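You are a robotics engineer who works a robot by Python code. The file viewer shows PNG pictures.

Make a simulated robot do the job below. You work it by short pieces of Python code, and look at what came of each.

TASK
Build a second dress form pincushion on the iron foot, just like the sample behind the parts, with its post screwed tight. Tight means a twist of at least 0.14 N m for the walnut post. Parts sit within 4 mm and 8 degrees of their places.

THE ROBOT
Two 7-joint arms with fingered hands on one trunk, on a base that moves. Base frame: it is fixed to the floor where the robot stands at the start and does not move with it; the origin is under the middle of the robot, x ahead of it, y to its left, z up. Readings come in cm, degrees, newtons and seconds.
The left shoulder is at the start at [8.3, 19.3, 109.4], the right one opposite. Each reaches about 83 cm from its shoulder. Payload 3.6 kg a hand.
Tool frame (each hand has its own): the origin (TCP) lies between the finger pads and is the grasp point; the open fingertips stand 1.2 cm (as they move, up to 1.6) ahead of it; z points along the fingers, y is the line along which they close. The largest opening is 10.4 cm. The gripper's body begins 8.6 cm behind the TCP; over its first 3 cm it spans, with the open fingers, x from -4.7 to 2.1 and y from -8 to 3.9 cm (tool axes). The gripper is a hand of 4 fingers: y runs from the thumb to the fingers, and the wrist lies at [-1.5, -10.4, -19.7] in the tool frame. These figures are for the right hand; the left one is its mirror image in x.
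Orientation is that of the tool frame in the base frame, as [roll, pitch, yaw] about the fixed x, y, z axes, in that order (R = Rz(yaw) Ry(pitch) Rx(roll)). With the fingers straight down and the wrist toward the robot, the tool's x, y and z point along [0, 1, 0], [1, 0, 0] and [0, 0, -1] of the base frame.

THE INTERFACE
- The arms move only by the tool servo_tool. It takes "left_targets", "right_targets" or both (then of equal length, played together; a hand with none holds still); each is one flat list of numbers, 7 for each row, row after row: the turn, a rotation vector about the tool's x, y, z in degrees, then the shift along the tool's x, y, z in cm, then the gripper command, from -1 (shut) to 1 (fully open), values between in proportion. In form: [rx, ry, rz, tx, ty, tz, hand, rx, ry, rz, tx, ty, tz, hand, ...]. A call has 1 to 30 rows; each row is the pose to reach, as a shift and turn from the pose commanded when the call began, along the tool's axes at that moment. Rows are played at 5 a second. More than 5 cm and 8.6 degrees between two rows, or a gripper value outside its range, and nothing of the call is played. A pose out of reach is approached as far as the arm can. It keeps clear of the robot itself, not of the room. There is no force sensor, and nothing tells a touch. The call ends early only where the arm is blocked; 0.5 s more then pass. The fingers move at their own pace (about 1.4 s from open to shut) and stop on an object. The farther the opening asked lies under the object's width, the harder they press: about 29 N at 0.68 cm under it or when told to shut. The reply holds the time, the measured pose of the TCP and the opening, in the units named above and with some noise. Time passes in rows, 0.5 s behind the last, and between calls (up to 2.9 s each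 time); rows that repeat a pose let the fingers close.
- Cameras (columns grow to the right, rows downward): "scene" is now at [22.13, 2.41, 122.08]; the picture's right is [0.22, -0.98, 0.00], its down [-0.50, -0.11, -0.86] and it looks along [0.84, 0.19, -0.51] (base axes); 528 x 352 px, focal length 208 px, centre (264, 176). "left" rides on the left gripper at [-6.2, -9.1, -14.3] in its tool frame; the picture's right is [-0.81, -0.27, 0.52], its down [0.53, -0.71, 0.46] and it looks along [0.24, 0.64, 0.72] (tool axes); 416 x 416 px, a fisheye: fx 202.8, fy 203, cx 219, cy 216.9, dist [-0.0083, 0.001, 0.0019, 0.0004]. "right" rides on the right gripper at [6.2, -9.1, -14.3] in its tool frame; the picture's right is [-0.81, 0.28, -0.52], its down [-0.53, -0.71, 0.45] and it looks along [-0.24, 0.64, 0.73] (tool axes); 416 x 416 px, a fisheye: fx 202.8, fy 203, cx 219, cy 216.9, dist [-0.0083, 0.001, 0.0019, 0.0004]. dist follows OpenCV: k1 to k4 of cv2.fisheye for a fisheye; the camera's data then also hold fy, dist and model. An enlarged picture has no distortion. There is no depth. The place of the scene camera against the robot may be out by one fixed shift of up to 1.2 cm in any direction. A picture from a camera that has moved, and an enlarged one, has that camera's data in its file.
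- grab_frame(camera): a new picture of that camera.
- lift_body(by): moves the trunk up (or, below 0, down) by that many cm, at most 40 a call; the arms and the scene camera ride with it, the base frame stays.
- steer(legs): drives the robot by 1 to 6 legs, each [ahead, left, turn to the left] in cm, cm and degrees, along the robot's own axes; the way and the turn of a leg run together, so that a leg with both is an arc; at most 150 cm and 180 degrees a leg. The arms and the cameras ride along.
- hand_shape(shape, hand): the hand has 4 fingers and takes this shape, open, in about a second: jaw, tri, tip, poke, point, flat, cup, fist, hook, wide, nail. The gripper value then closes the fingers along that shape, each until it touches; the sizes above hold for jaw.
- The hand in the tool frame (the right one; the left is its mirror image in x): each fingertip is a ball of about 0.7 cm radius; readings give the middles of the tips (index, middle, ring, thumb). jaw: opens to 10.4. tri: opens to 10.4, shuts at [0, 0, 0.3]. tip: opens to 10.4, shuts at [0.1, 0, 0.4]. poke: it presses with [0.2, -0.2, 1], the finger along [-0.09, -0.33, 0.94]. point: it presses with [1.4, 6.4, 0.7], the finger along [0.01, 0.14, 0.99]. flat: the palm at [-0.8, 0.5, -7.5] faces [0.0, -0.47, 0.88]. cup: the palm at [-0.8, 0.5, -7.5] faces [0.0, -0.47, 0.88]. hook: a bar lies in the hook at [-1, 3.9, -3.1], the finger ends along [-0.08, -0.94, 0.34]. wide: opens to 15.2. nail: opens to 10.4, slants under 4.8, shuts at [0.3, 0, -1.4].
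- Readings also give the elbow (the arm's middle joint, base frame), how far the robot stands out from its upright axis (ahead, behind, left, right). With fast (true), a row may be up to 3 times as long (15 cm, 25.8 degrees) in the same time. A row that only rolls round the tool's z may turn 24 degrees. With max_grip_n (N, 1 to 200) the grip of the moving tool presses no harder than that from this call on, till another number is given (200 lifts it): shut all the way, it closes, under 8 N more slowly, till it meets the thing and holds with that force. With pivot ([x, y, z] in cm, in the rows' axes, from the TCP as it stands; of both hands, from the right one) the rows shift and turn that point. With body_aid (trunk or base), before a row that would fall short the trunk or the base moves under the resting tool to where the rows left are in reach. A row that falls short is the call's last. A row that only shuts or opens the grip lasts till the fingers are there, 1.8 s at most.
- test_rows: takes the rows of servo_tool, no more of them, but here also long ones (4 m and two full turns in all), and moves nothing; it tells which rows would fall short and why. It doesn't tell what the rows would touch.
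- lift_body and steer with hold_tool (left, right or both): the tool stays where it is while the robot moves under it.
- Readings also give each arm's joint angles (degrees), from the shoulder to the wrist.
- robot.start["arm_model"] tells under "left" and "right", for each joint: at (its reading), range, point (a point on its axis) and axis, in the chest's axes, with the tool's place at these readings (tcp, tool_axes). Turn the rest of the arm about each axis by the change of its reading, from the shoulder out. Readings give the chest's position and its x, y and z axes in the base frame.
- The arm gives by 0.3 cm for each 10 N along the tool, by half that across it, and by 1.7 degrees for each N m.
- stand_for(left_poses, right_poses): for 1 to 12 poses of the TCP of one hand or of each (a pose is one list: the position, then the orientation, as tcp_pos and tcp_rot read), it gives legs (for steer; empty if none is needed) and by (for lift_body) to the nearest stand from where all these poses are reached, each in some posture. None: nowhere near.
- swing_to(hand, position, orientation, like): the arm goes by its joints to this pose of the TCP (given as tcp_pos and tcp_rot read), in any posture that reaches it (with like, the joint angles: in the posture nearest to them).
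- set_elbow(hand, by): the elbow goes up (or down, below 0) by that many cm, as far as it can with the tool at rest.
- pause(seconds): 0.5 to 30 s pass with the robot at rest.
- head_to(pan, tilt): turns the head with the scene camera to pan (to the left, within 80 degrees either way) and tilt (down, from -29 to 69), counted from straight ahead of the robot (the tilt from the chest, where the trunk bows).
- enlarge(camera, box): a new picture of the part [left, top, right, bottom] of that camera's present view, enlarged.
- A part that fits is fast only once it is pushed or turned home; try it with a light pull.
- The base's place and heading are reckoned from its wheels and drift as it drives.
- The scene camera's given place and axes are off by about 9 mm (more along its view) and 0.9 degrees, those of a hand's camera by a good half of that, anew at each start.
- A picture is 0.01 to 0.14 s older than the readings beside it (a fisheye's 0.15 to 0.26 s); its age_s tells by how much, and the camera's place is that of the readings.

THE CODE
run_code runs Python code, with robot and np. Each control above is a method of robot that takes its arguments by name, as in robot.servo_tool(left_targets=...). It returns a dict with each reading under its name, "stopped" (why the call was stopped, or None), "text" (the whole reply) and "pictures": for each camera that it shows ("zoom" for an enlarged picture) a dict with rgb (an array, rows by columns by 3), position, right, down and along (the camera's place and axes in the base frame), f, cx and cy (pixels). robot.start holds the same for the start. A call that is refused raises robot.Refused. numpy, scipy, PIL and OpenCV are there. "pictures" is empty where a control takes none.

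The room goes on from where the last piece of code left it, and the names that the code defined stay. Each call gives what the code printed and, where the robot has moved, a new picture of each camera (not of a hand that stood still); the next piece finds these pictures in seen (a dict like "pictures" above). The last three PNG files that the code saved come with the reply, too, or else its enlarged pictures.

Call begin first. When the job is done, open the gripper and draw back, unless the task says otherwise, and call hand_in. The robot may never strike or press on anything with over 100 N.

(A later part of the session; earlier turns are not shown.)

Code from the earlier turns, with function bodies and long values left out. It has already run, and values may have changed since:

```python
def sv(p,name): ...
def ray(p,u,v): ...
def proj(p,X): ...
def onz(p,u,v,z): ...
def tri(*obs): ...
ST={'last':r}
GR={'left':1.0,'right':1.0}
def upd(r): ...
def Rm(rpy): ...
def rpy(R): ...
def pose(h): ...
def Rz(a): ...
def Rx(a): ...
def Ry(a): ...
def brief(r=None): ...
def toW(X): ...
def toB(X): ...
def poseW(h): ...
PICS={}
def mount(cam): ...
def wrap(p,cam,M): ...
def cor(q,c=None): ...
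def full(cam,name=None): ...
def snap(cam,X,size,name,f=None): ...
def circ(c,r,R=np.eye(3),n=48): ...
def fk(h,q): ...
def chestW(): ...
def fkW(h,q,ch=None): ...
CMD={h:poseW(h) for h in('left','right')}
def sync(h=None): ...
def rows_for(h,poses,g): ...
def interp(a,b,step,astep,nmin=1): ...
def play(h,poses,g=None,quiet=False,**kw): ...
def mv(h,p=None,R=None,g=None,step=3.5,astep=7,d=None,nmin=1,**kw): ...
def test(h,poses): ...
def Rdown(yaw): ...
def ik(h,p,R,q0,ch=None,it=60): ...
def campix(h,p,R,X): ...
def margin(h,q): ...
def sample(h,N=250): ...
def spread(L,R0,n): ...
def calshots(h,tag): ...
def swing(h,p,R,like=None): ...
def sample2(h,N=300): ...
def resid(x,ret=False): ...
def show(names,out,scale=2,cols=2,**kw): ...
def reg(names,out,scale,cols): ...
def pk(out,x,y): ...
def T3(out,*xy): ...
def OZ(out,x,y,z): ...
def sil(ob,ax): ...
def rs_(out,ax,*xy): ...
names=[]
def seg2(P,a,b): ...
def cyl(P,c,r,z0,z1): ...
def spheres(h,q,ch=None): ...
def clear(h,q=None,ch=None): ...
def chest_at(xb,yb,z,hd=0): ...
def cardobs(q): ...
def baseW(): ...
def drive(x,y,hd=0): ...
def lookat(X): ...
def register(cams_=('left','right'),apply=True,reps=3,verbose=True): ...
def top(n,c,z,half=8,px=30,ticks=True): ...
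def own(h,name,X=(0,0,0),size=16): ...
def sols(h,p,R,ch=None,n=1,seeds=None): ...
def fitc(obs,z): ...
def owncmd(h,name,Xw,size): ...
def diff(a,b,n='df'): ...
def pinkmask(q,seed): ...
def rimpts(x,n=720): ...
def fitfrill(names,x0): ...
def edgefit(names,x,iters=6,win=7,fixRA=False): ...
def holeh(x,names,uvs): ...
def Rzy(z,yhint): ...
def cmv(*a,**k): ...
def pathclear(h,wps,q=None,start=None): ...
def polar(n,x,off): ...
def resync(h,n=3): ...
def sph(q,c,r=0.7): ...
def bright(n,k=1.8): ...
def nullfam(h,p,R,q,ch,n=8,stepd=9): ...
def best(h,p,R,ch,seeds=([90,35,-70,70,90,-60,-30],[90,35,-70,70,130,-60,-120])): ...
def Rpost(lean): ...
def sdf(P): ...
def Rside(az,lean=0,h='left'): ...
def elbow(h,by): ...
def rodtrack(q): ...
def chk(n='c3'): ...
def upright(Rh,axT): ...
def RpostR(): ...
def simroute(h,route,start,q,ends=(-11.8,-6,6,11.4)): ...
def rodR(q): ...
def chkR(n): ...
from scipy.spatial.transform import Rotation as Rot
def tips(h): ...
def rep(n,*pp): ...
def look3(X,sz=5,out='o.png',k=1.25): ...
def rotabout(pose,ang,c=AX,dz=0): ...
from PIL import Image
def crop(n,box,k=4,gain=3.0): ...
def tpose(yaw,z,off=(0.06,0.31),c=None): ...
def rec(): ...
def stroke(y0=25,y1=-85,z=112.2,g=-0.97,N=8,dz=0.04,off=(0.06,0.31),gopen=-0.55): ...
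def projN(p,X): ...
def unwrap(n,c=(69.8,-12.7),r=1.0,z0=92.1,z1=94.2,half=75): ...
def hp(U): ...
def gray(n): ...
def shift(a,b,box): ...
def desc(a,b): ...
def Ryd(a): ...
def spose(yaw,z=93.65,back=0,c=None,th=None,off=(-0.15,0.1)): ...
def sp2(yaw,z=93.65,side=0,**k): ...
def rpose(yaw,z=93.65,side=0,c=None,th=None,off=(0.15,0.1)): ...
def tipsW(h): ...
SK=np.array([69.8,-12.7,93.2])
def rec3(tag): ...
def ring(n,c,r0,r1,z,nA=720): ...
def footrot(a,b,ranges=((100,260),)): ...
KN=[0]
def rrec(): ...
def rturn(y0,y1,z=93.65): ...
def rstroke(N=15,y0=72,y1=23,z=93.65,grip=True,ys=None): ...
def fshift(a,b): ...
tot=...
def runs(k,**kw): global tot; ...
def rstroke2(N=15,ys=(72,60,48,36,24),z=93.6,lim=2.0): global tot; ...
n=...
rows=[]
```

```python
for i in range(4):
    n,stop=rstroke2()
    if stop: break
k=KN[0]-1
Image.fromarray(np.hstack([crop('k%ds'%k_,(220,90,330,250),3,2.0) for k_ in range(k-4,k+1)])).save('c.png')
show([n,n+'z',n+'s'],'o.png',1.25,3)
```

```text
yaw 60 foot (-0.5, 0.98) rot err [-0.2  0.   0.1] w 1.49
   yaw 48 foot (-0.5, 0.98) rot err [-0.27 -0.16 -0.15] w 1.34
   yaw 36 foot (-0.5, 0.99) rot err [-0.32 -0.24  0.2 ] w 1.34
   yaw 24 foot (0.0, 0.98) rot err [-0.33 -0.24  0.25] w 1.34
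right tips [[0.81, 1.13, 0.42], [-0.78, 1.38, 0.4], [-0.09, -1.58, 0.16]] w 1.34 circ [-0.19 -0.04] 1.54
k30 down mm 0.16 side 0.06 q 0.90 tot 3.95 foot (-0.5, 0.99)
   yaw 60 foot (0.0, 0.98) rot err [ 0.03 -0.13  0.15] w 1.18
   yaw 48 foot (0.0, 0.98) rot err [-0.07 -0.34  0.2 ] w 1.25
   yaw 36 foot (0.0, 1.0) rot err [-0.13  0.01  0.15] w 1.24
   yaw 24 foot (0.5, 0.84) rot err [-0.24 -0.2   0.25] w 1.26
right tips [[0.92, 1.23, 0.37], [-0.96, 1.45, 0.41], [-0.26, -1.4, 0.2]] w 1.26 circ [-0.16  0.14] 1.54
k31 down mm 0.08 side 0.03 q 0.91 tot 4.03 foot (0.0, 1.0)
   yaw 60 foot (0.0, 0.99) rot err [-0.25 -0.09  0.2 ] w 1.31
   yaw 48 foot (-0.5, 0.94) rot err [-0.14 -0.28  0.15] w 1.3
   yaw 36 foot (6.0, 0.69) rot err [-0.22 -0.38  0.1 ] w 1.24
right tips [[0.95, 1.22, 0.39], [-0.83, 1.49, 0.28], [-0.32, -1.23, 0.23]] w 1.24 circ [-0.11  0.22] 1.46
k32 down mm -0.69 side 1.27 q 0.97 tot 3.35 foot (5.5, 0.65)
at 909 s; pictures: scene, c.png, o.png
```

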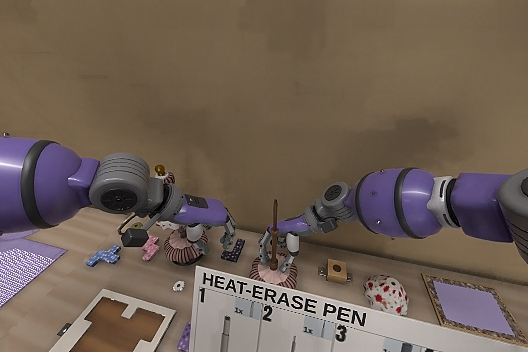

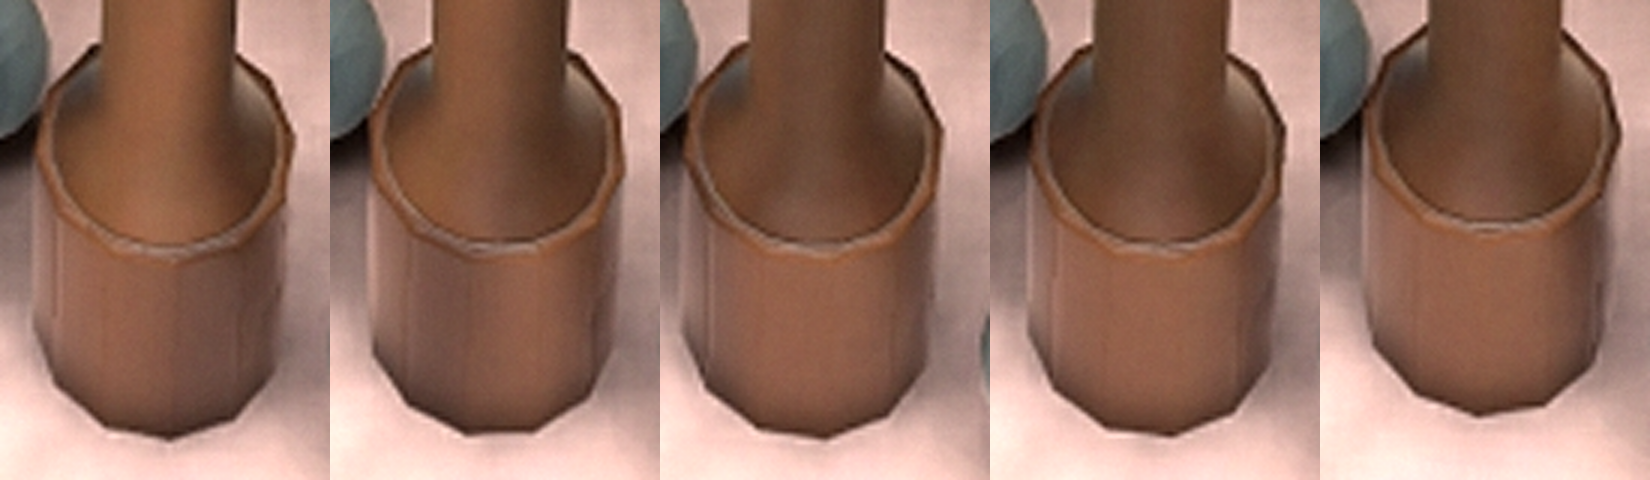

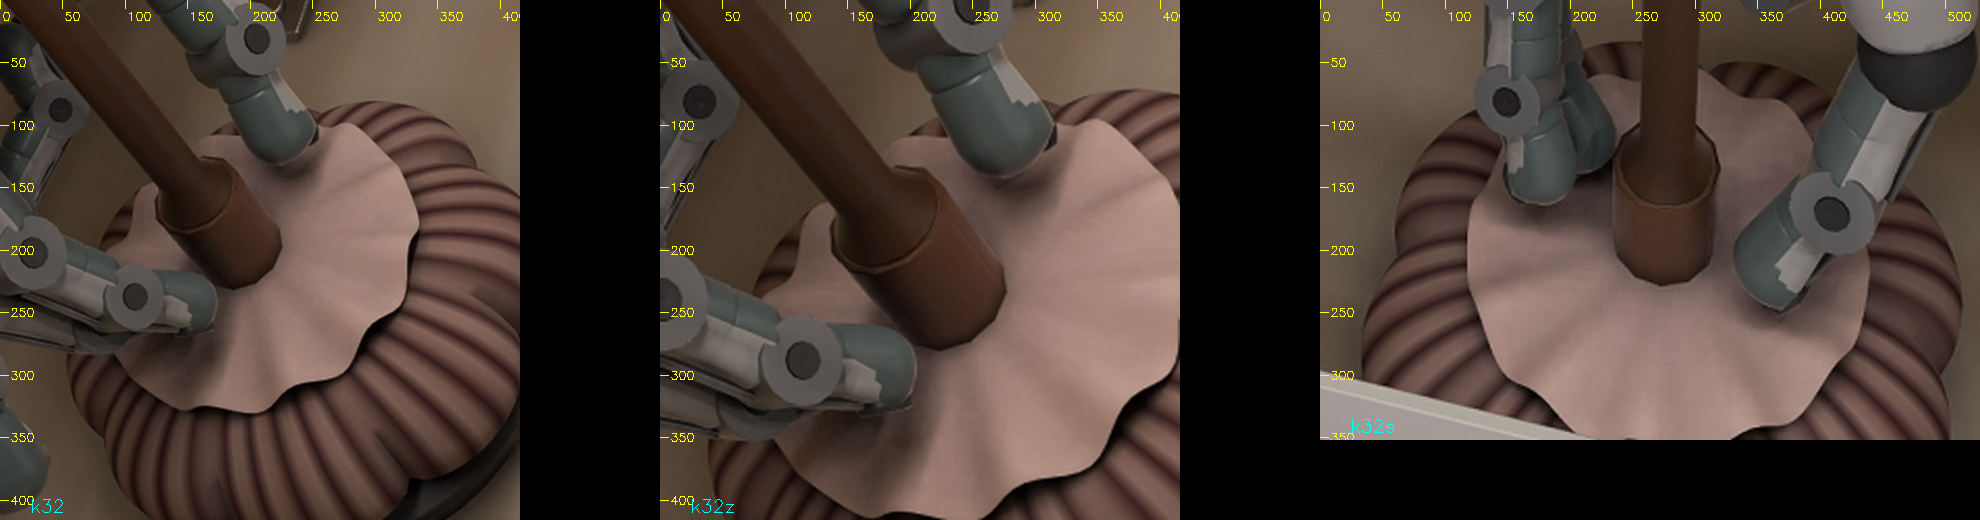

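```python
snap('left',SK,7,'a');snap('scene',SK,9,'b');snap('right',SK,7,'c')
rturn(72,60,93.6)
upd(robot.hand_shape(shape='point',hand='left'));GR['left']=1
print(ST['last']['left_fingertips'])
PA2=np.array([69.95,-12.85])
def lpress(z,hd=115,r=4.3,yaw=-68):
    R=Rdown(yaw);t=np.array([PA2[0]+r*np.cos(np.radians(hd)),PA2[1]+r*np.sin(np.radians(hd)),z])
    return (t-R@np.array([-1.4,6.4,0.7]),R)
print(pathclear('left',[lpress(100),lpress(90)]))
cmv('left',*lpress(100));cmv('left',*lpress(93))
upd(robot.pause(seconds=0.5))
snap('scene',[69,-10,94],18,'d');snap('left',[69,-10,92],12,'e');snap('right',[69,-10,93],12,'f')
show(['d','e','f'],'o.png',1.25,3,marks=tipsW('left')[:1]+[[68.13,-8.95,90.2]])
```

```text
[[-1.41, 6.33, -0.09], [0.97, -0.77, -5.17], [2.48, -1.0, -5.86], [-1.87, 3.31, -2.72]]
((3.4, 'wrist', 'sample', 23), 21)
left at [ 67.02  -2.42 100.79] [-179.6    0.1   22.1] err [-0.02  0.07  0.09] [0.33 0.24 0.1 ] w 0.0 q [115.8, 65.3, -120.5, 116.2, 103.8, -36.3, -28.8] clear (6.0, 'wrist', 'sample')
left at [66.98 -2.42 93.75] [-179.8    0.    22.2] err [-0.05  0.08  0.05] [0.19 0.08 0.2 ] w 0.0 q [106.7, 61.4, -123.5, 110.9, 100.9, -26.8, -32.0] clear (3.4, 'wrist', 'sample')
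at 914 s; pictures: scene, right, left, o.png
```

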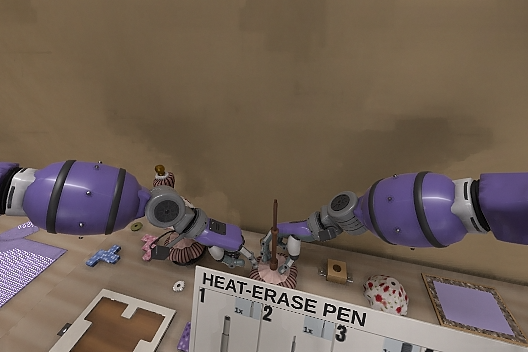

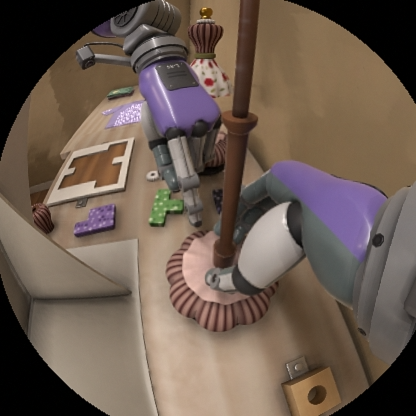

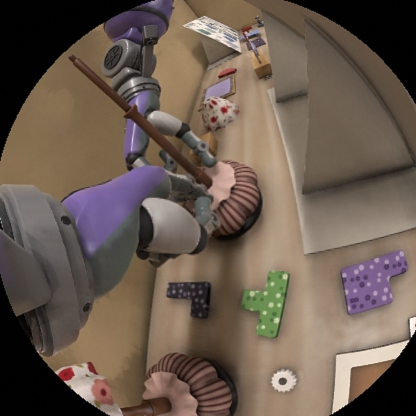

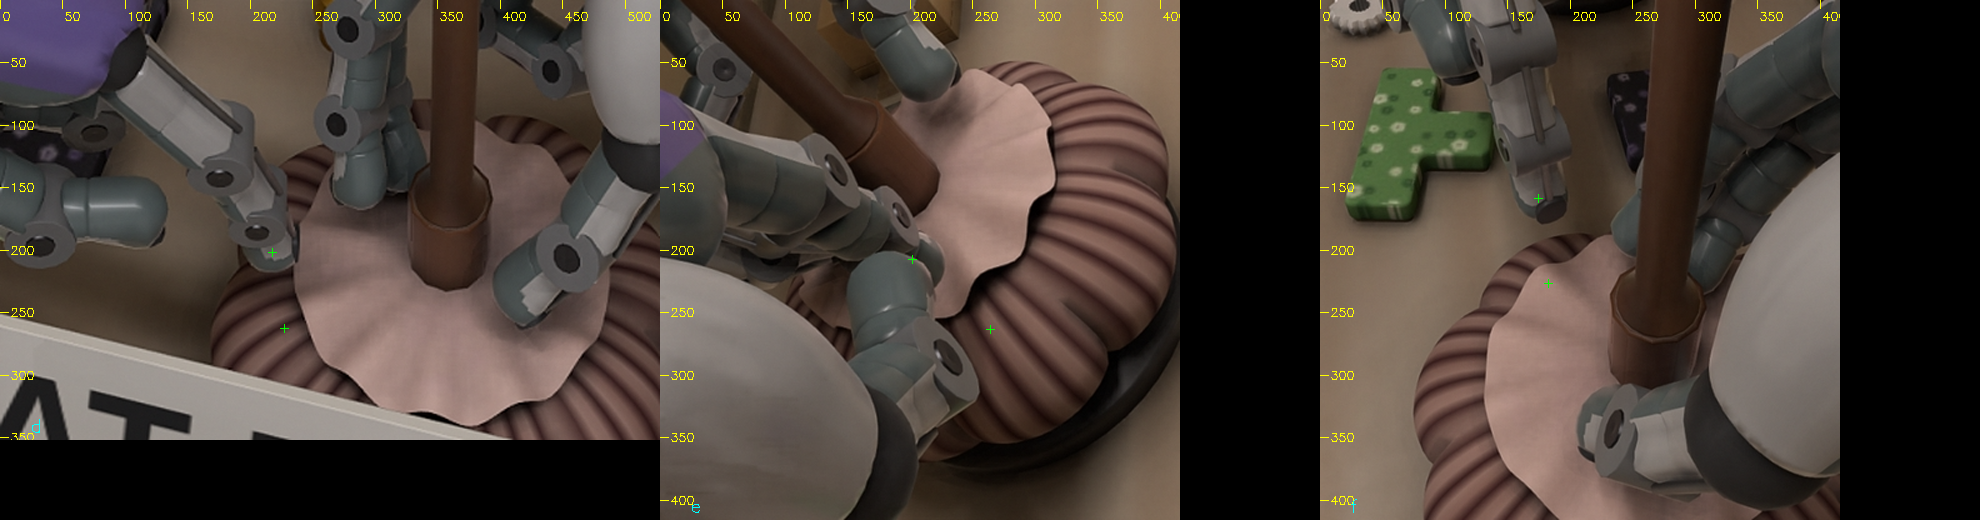

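```python
mv('left',*lpress(91.0),step=0.7)
z=91.0
while z>88.8:
    z-=0.25;mv('left',*lpress(z),quiet=True)
    e=poseW('left')[0]-CMD['left'][0];t=ST['last']['left_fingertips'][0]
    print(z,e.round(2),t)
    if e[2]>0.38: break
upd(robot.pause(seconds=0.5));print(poseW('left')[0]-CMD['left'][0])
snap('scene',[69,-10,92],16,'d');snap('left',[69,-10,91],12,'e');snap('right',[69,-10,92],12,'f')
show(['d','e','f'],'o.png',1.25,3,marks=tipsW('left')[:1])
```

```text
left at [67.   -2.22 91.69] [-179.9    0.    22.2] err [-0.03  0.28 -0.01] [0.09 0.04 0.2 ] w 0.0 q [103.6, 60.2, -123.4, 109.0, 100.4, -24.6, -33.1]
90.75 [-0.1   0.1   0.07] [-1.42, 6.3, -0.03]
90.5 [0.05 0.31 0.09] [-1.42, 6.3, -0.03]
90.25 [-0.1   0.22  0.23] [-1.42, 6.3, -0.03]
90.0 [-0.14  0.1   0.36] [-1.42, 6.3, -0.03]
89.75 [-0.13  0.05  0.57] [-1.42, 6.3, -0.03]
[-0.02  0.    0.7 ]
at 918 s; pictures: scene, left, o.png
```

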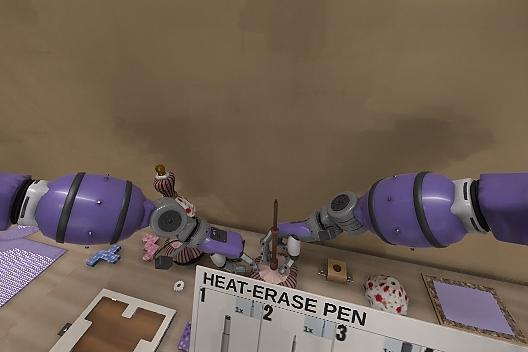

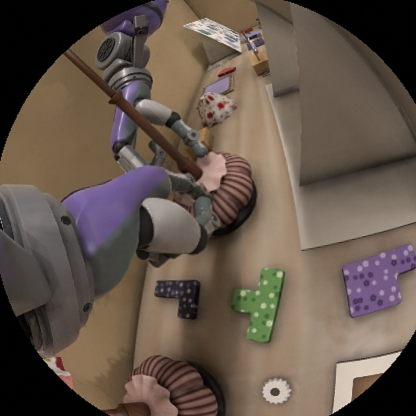

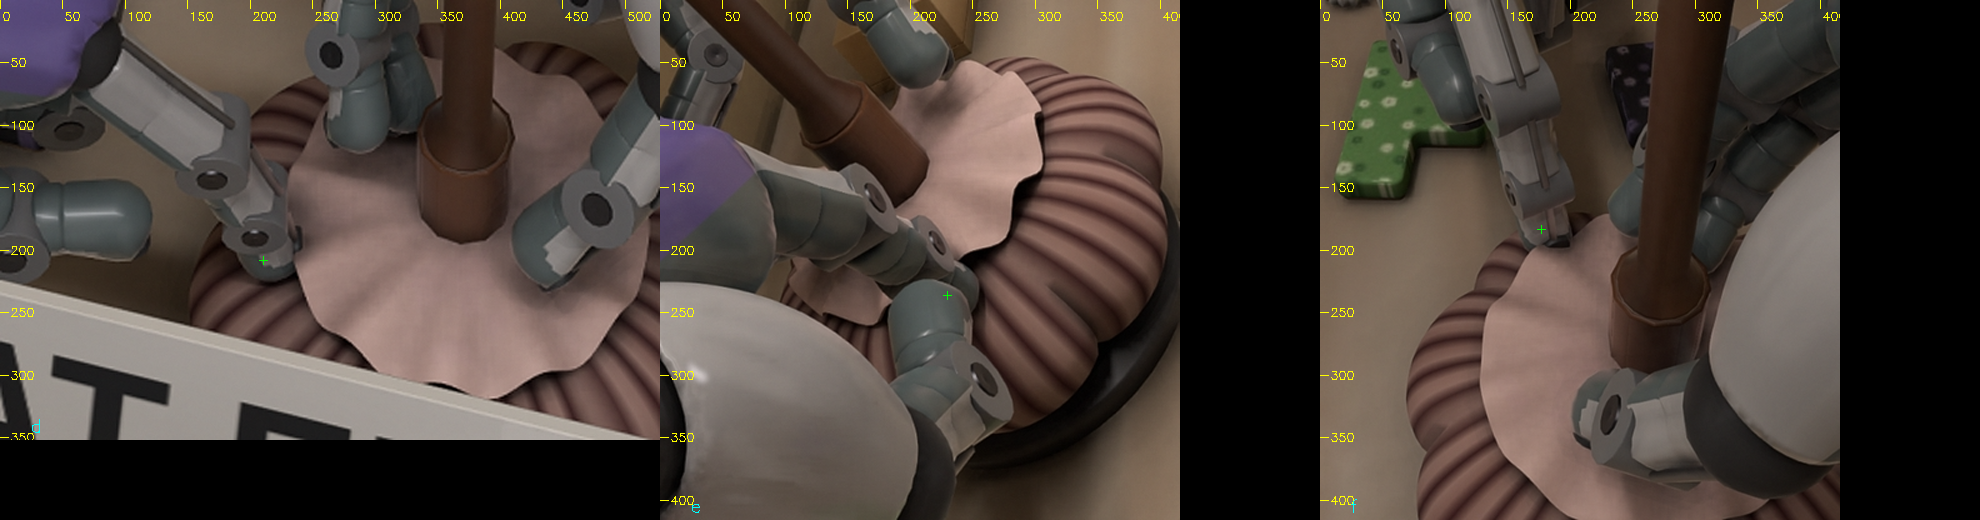

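```python
PA=PA2.copy()
YS=[62,56,50,44,38,32,26]
FAR=np.array([50,90,90.])
BOX={}
def farpic(y,tag):
    f=robot.grab_frame(camera='right')
    if y not in BOX:
        full('right','tmpf');u,v=proj(PICS['tmpf'],FAR);BOX[y]=[int(u-35),int(v-35),int(u+35),int(v+35)]
    r=robot.enlarge(camera='right',box=BOX[y]);PICS[tag+str(y)]=r['pictures']['zoom']
def rerr():
    p,R=poseW('right');return np.degrees(Rot.from_matrix(R@CMD['right'][1].T).as_rotvec()).round(2)
mv('right',*rpose(68,93.55),quiet=True)
for y in YS:
    mv('right',*rpose(y,93.55),quiet=True);upd(robot.pause(seconds=0.5));farpic(y,'ref');print(y,BOX[y],rerr())
rturn(26,68,93.55)
Image.fromarray(np.hstack([PICS['ref%d'%y]['rgb'] for y in (62,44,26)])).save('c.png')
```

```text
62 [106, 49, 176, 119] [-0.12 -0.05  0.25]
56 [85, 53, 155, 123] [-0.11 -0.17  0.1 ]
50 [65, 59, 135, 129] [-0.13 -0.15  0.4 ]
44 [44, 66, 114, 136] [-0.22 -0.21 -0.1 ]
38 [24, 75, 94, 145] [-0.31 -0.25  0.1 ]
32 [5, 85, 75, 155] [-0.03 -0.33  0.05]
Traceback (most recent call last):
  File "code160", line 14, in <module>
    mv('right',*rpose(y,93.55),quiet=True);upd(robot.pause(seconds=0.5));farpic(y,'ref');print(y,BOX[y],rerr())
                                                                         ~~~~~~^^^^^^^^^
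  File "code160", line 9, in farpic
    r=robot.enlarge(camera='right',box=BOX[y]);PICS[tag+str(y)]=r['pictures']['zoom']
Refused: -13 is not a number from 0 to 416
at 927 s; pictures: scene, right, left, 2060_zoom.png, 2065_zoom.png, 2070_zoom.png
```

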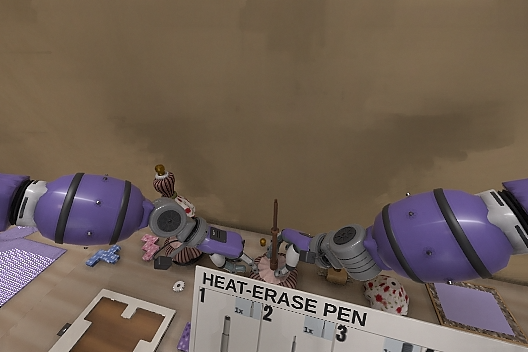

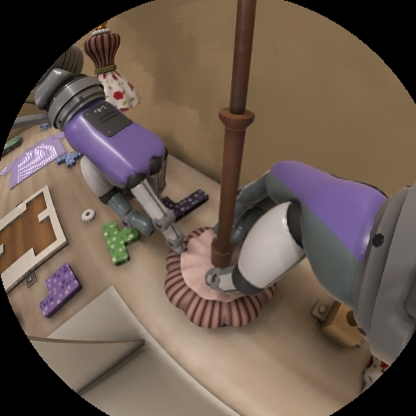

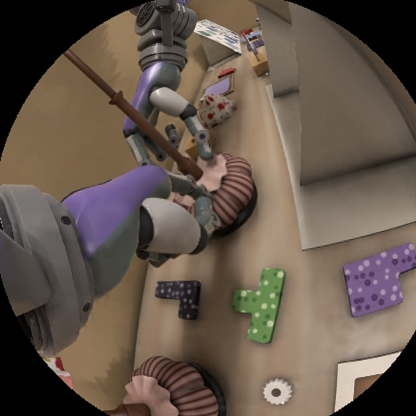

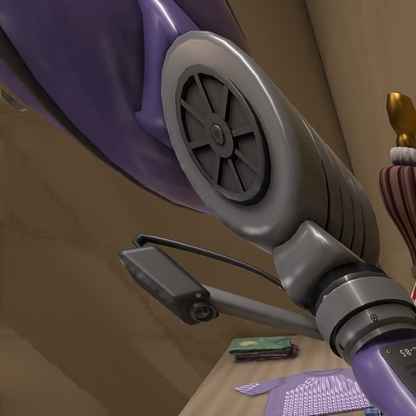

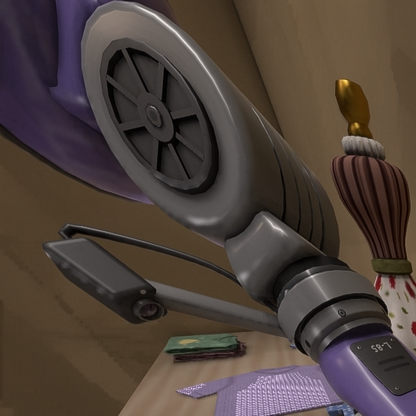

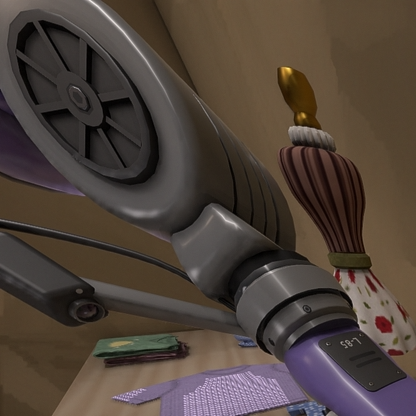

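```python
rturn(26,68,93.55)
mv('right',*rpose(62,93.55),quiet=True);upd(robot.pause(seconds=0.5));farpic(62,'chk')
snap('scene',[69.95,-12.85,93],9,'w0')
mv('right',g=-1,max_grip_n=22,quiet=True)
def greenbox(n):
    a=PICS[n]['rgb'].astype(float);m=(a[...,1]>a[...,0]*1.12)&(a[...,1]>a[...,2]*1.1)&(a[...,1]>25);m[:300]=False
    ys,xs=np.nonzero(m);return int(np.median(xs)),int(np.median(ys))
def twist(y,tag,ref='ref'):
    x,yy=greenbox(ref+str(y));s,q=shift(ref+str(y),tag+str(y),(max(15,x-40),yy-12,x+45,min(yy+35,400)))
    p=PICS[ref+str(y)]
    def az(u,v):
        d=np.array(p['along'])+(u-p['cx'])/p['f']*np.array(p['right'])+(v-p['cy'])/p['f']*np.array(p['down']);return np.degrees(np.arctan2(d[1],d[0]))
    return round(az(x,yy)-az(x+s[0],yy+s[1]),3),s.round(1),round(q,2)
print('repeat',twist(62,'chk'))
names=['w0']
for y in YS[:4]:
    mv('right',*rpose(y,93.55),quiet=True);upd(robot.pause(seconds=0.5));farpic(y,'ld')
    snap('scene',[69.95,-12.85,93],9,'w%d'%y);names.append('w%d'%y)
    print(y,'twist',twist(y,'ld'),rerr(),(poseW('right')[0]-CMD['right'][0]).round(2));tips('right')
show(names,'o.png',1.25,3)
```

```text
numpy/_core/fromnumeric.py:3860: RuntimeWarning: Mean of empty slice.
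  return _methods._mean(a, axis=axis, dtype=dtype,
numpy/_core/_methods.py:144: RuntimeWarning: invalid value encountered in scalar divide
  ret = ret.dtype.type(ret / rcount)
Traceback (most recent call last):
  File "code161", line 14, in <module>
    print('repeat',twist(62,'chk'))
                   ~~~~~^^^^^^^^^^
  File "code161", line 9, in twist
    x,yy=greenbox(ref+str(y));s,q=shift(ref+str(y),tag+str(y),(max(15,x-40),yy-12,x+45,min(yy+35,400)))
         ~~~~~~~~^^^^^^^^^^^^
  File "code161", line 7, in greenbox
    ys,xs=np.nonzero(m);return int(np.median(xs)),int(np.median(ys))
                               ~~~^^^^^^^^^^^^^^^
ValueError: cannot convert float NaN to integer
at 932 s; pictures: scene, right, 2080_zoom.png, 2082_zoom.png
```

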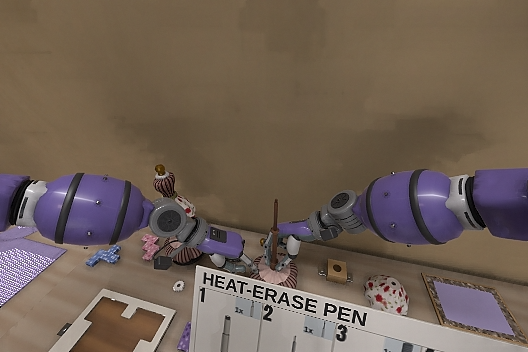

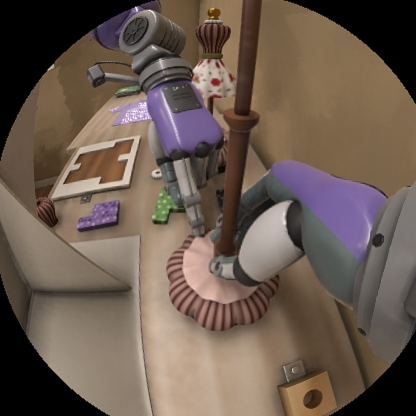

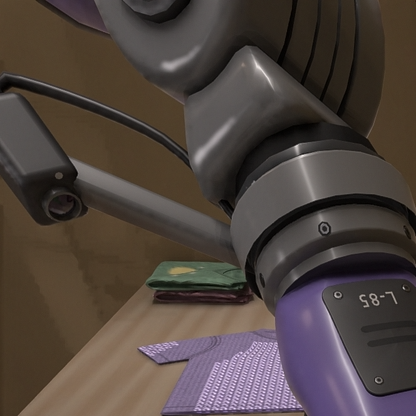

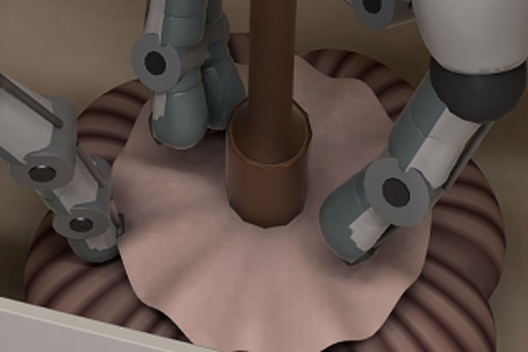

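```python
def greenbox(n):
    a=PICS[n]['rgb'].astype(float);m=(a[...,1]>a[...,0]*1.12)&(a[...,1]>a[...,2]*1.1)&(a[...,1]>25);m[:230]=False
    ys,xs=np.nonzero(m);return int(np.median(xs)),int(np.median(ys))
def twist(y,tag,ref='ref'):
    x,yy=greenbox(ref+str(y));s,q=shift(ref+str(y),tag+str(y),(max(15,x-50),yy-14,x+30,min(yy+35,400)))
    p=PICS[ref+str(y)]
    def az(u,v):
        d=np.array(p['along'])+(u-p['cx'])/p['f']*np.array(p['right'])+(v-p['cy'])/p['f']*np.array(p['down']);return np.degrees(np.arctan2(d[1],d[0]))
    return round(az(x,yy)-az(x+s[0],yy+s[1]),3),s.round(1),round(q,2)
print([greenbox('ref%d'%y) for y in YS[:6]],'repeat',twist(62,'chk'))
names=['w0']
for y in YS[:4]:
    mv('right',*rpose(y,93.55),quiet=True);upd(robot.pause(seconds=0.5));farpic(y,'ld')
    snap('scene',[69.95,-12.85,93],9,'w%d'%y);names.append('w%d'%y)
    print(y,'twist',twist(y,'ld'),rerr(),(poseW('right')[0]-CMD['right'][0]).round(2));tips('right')
show(names,'o.png',1.25,3)
```

```text
[(201, 276), (209, 283), (218, 286), (263, 346), (205, 344), (139, 345)] repeat (np.float64(0.022), array([0.5, 0.5]), 0.92)
62 twist (np.float64(0.189), array([2.8, 0.4]), 0.93) [-0.02 -0.22  0.55] [-0.29 -0.04 -0.04]
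right tips [[0.77, 1.21, 0.37], [-0.8, 1.61, 0.24], [0.0, -1.23, 0.18]] w 1.44 circ [-0.32  0.21] 1.48
56 twist (np.float64(0.473), array([7. , 0.4]), 0.94) [-0.11 -0.17  0.4 ] [-0.18  0.   -0.09]
right tips [[0.9, 1.22, 0.33], [-0.81, 1.73, 0.33], [-0.09, -1.14, 0.18]] w 1.35 circ [-0.3   0.33] 1.49
50 twist (np.float64(0.277), array([ 3.5, -1.4]), 0.93) [-0.19 -0.23  0.5 ] [-0.4   0.03  0.06]
right tips [[0.86, 1.11, 0.42], [-0.81, 1.73, 0.33], [-0.09, -1.14, 0.18]] w 1.37 circ [-0.39  0.31] 1.48
44 twist (np.float64(0.477), array([ 3.9, -0.9]), 0.97) [-0.11 -0.47  0.25] [-0.3  -0.13  0.02]
right tips [[0.89, 1.01, 0.41], [-0.99, 1.76, 0.27], [-0.22, -1.08, 0.12]] w 1.36 circ [-0.45  0.38] 1.48
at 936 s; pictures: scene, right, left, o.png
```

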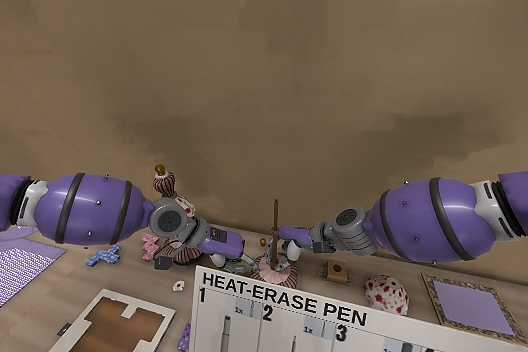

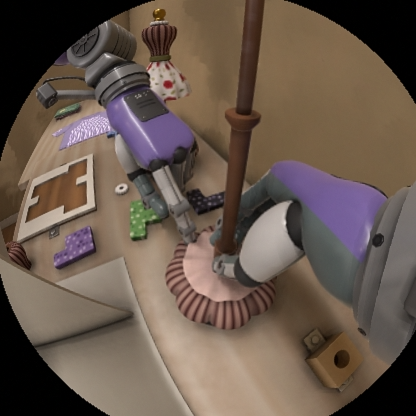

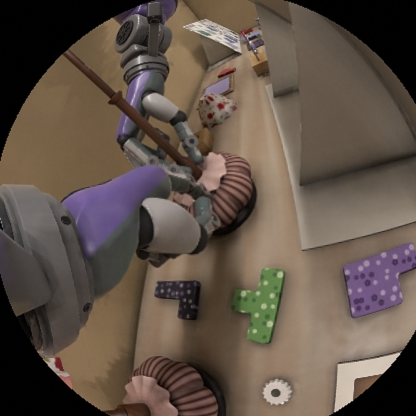

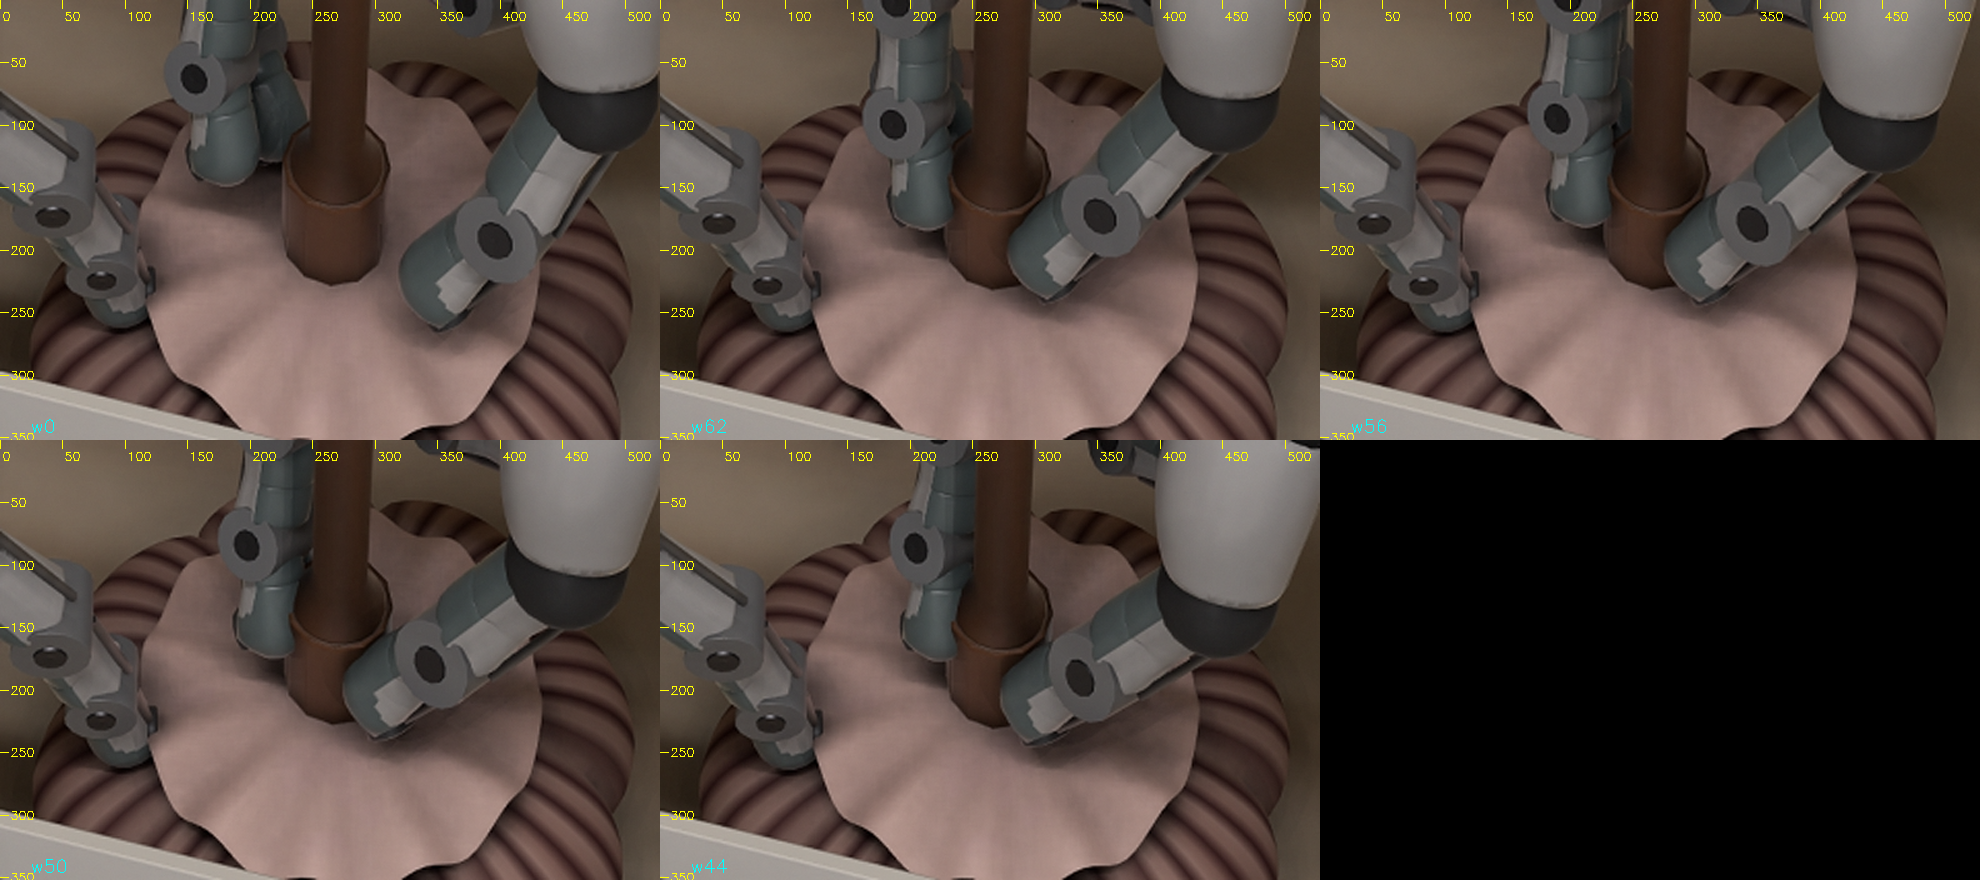

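```python
T=np.array(tipsW('right'))[[0,1,3],:2]
M=2*np.array([T[1]-T[0],T[2]-T[0]]);c=np.linalg.solve(M,[T[1]@T[1]-T[0]@T[0],T[2]@T[2]-T[0]@T[0]]);print('centre',c,np.linalg.norm(c-T[0]))
mv('right',g=-0.38,nmin=3,quiet=True);upd(robot.pause(seconds=0.5));farpic(44,'rel');print('released',twist(44,'rel'),(poseW('right')[0]-CMD['right'][0]).round(2))
rturn(44,68,93.55);mv('right',*rpose(62,93.55),quiet=True);upd(robot.pause(seconds=0.5))
snap('scene',[69.95,-12.85,93],9,'w1');snap('right',[69.95,-12.85,93.5],6,'a');snap('left',[69.95,-12.85,93.5],6,'b')
Image.fromarray(np.hstack([crop(n,(210,80,330,250),4,2.0) for n in ('k31s','k32s','w0','w1')])).save('c.png')
show(['w1','a','b'],'o.png',1.25,3,marks=[[c[0],c[1],z] for z in (91.6,94.3)])
```

```text
centre [ 70.17 -13.14] 1.4557063129789025
released (np.float64(0.057), array([ 0.3, -0.4]), 0.94) [-0.03 -0.17 -0.01]
at 940 s; pictures: scene, right, c.png, o.png
```

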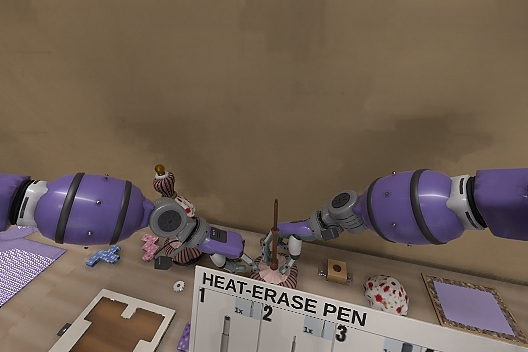

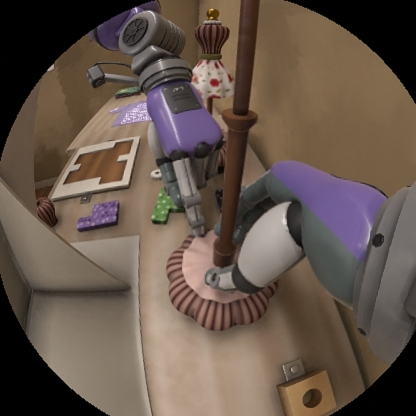

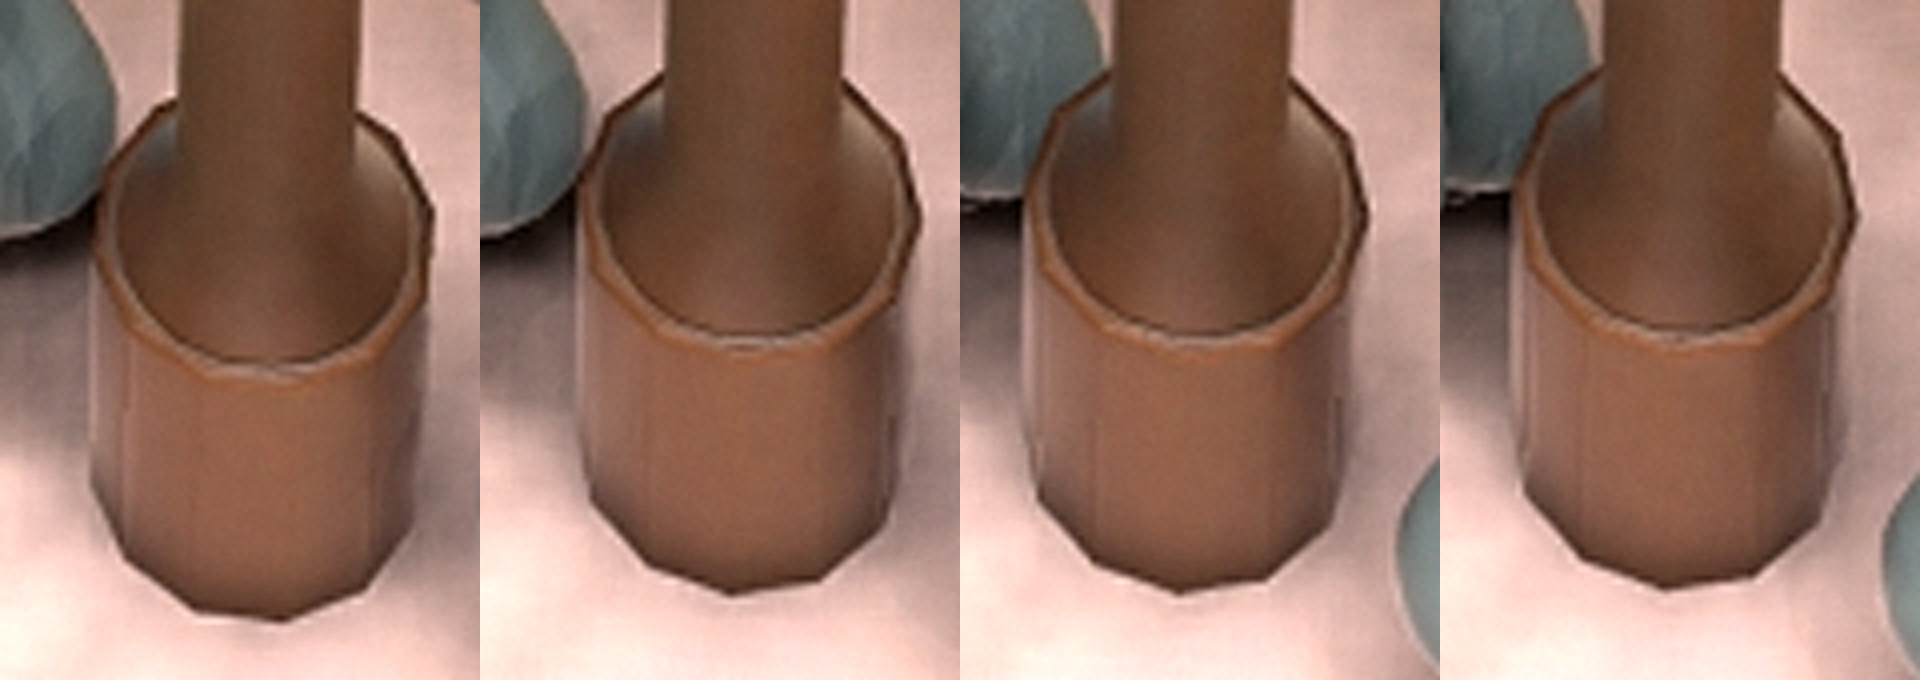

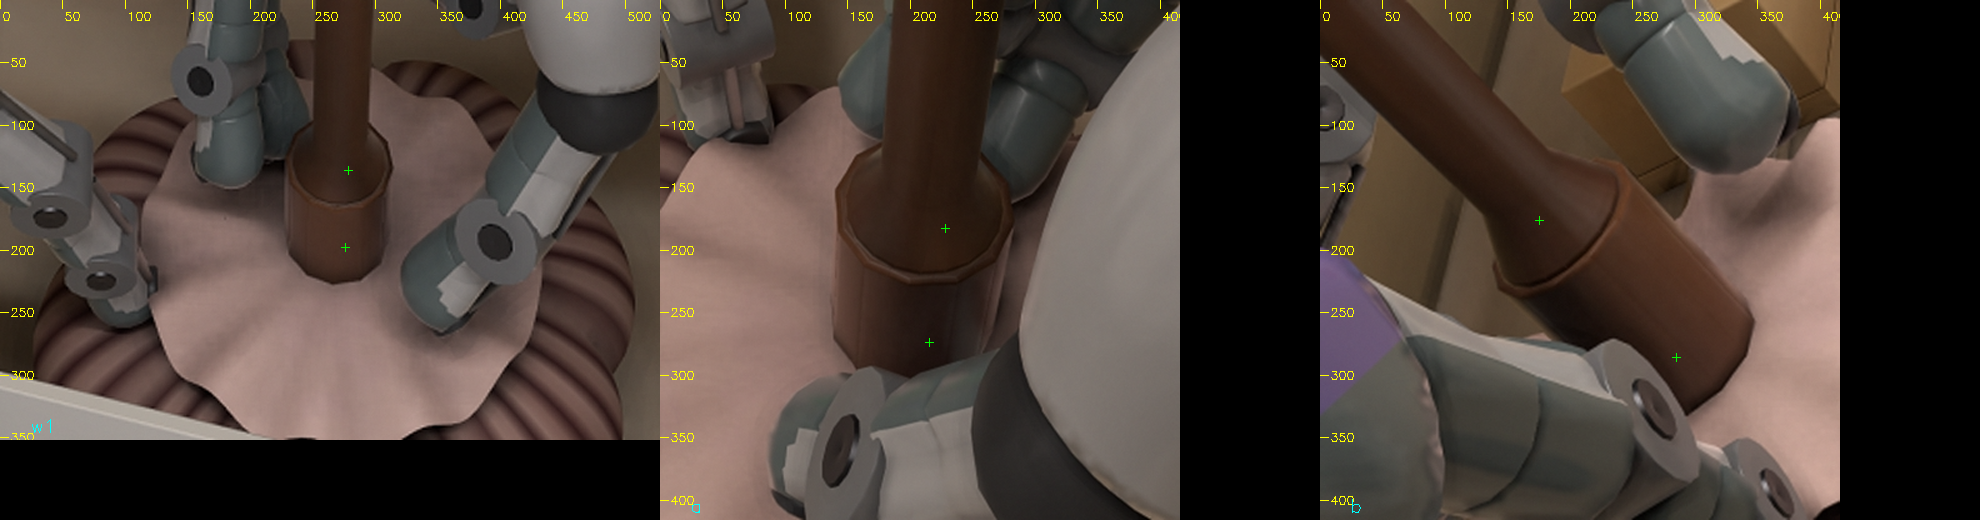

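```python
mv('right',g=-1,max_grip_n=30,quiet=True);tips('right')
farpic(62,'ld');print(62,twist(62,'ld'),(poseW('right')[0]-CMD['right'][0]).round(2))
play('right',[rpose(y,93.55) for y in (56,50)],quiet=True);farpic(50,'ld');print(50,twist(50,'ld'),rerr(),(poseW('right')[0]-CMD['right'][0]).round(2));tips('right')
play('right',[rpose(y,93.55) for y in (44,38)],quiet=True);farpic(38,'ld');print(38,twist(38,'ld'),rerr(),(poseW('right')[0]-CMD['right'][0]).round(2));tips('right')
upd(robot.pause(seconds=0.5));farpic(38,'ld');print(38,twist(38,'ld'),rerr(),(poseW('right')[0]-CMD['right'][0]).round(2))
snap('scene',[69.95,-12.85,93],9,'w2')
mv('right',g=-0.38,nmin=3,quiet=True);upd(robot.pause(seconds=0.5));farpic(38,'rel');print('released',twist(38,'rel'),(poseW('right')[0]-CMD['right'][0]).round(2))
rturn(38,62,93.55);upd(robot.pause(seconds=0.5));snap('scene',[69.95,-12.85,93],9,'w3')
Image.fromarray(np.hstack([crop(n,(210,80,330,250),4,2.0) for n in ('w0','w1','w2','w3')])).save('c.png')
show(['w1','w2','w3'],'o.png',1.25,3)
```

```text
right tips [[0.92, 1.13, 0.39], [-0.59, 1.49, 0.46], [-0.02, -1.22, 0.24]] w 1.03 circ [-0.11  0.18] 1.4
62 (np.float64(0.251), array([4.7, 3.7]), 0.94) [-0.24 -0.03 -0.1 ]
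Traceback (most recent call last):
  File "code164", line 3, in <module>
    play('right',[rpose(y,93.55) for y in (56,50)],quiet=True);farpic(50,'ld');print(50,twist(50,'ld'),rerr(),(poseW('right')[0]-CMD['right'][0]).round(2));tips('right')
                                                                                        ~~~~~^^^^^^^^^
  File "code162", line 5, in twist
    x,yy=greenbox(ref+str(y));s,q=shift(ref+str(y),tag+str(y),(max(15,x-50),yy-14,x+30,min(yy+35,400)))
                                  ~~~~~^^^^^^^^^^^^^^^^^^^^^^^^^^^^^^^^^^^^^^^^^^^^^^^^^^^^^^^^^^^^^^^^
  File "code142", line 9, in shift
    return np.array([i+f(*r[j,i-1:i+2])-min(m,x0),j+f(*r[j-1:j+2,i])-min(m,y0)]),float(r.max())
                       ~^^^^^^^^^^^^^^^
TypeError: shift.<locals>.<lambda>() missing 1 required positional argument: 'rr'
at 943 s; pictures: scene, right, 2126_zoom.png, 2129_zoom.png
```

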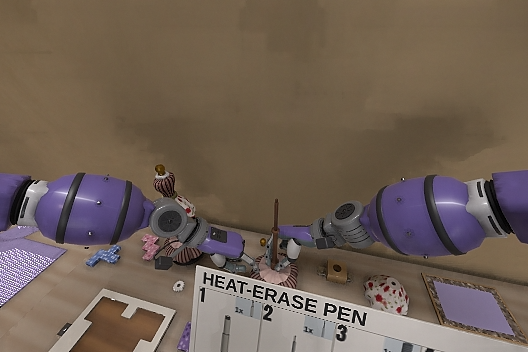

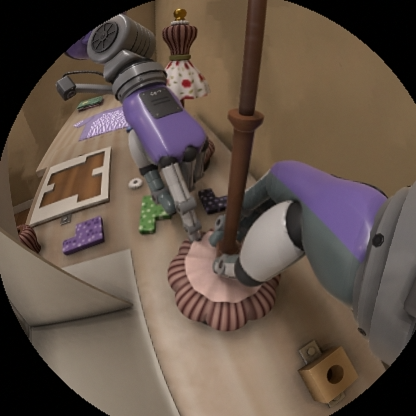

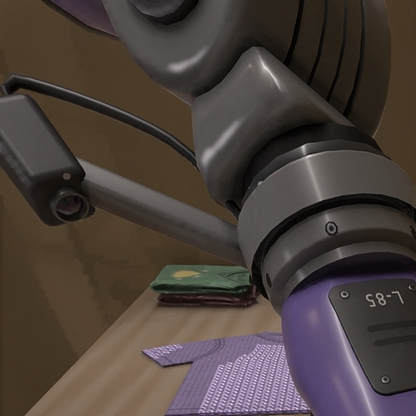

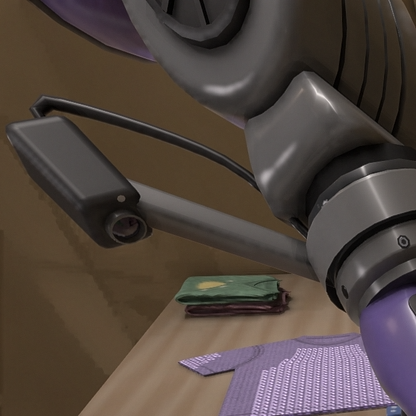

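```python
def rd(y,tag):
    upd(robot.pause(seconds=0.5));farpic(y,tag)
    try: t=twist(y,tag)
    except Exception as e: t=str(e)
    print(y,tag,t,rerr(),(poseW('right')[0]-CMD['right'][0]).round(2));tips('right')
rd(50,'ld')
play('right',[rpose(y,93.55) for y in (44,38)],quiet=True);rd(38,'ld')
snap('scene',[69.95,-12.85,93],9,'w2')
mv('right',g=-0.38,nmin=3,quiet=True);rd(38,'rel')
rturn(38,62,93.55);upd(robot.pause(seconds=0.5));snap('scene',[69.95,-12.85,93],9,'w3')
Image.fromarray(np.hstack([crop(n,(210,80,330,250),4,2.0) for n in ('w0','w1','w2','w3')])).save('c.png')
show(['w1','w2','w3'],'o.png',1.25,3)
```

```text
50 ld (np.float64(0.361), array([7., 3.]), 0.96) [0.19 0.1  0.55] [-0.45  0.04 -0.05]
right tips [[0.99, 0.89, 0.33], [-0.69, 1.65, 0.54], [-0.24, -1.09, 0.13]] w 1.0 circ [-0.28  0.31] 1.4
38 ld (np.float64(0.314), array([6.8, 4.4]), 0.93) [ 0.27 -0.34  0.25] [-0.17 -0.06 -0.04]
right tips [[0.83, 0.1, 0.25], [-0.97, -0.6, -0.51], [0.15, 0.97, -0.51]] w 0.0 circ [-0.17  0.02] 1.01
38 rel (np.float64(0.18), array([4.5, 3.3]), 0.94) [ 0.05  0.26 -0.  ] [-0.05 -0.19 -0.09]
right tips [[0.93, 2.34, 0.38], [-0.77, 2.34, 0.46], [0.06, -2.47, 0.32]] w 3.29 circ [0.08 0.01] 2.48
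at 949 s; pictures: scene, right, left, c.png, o.png
```

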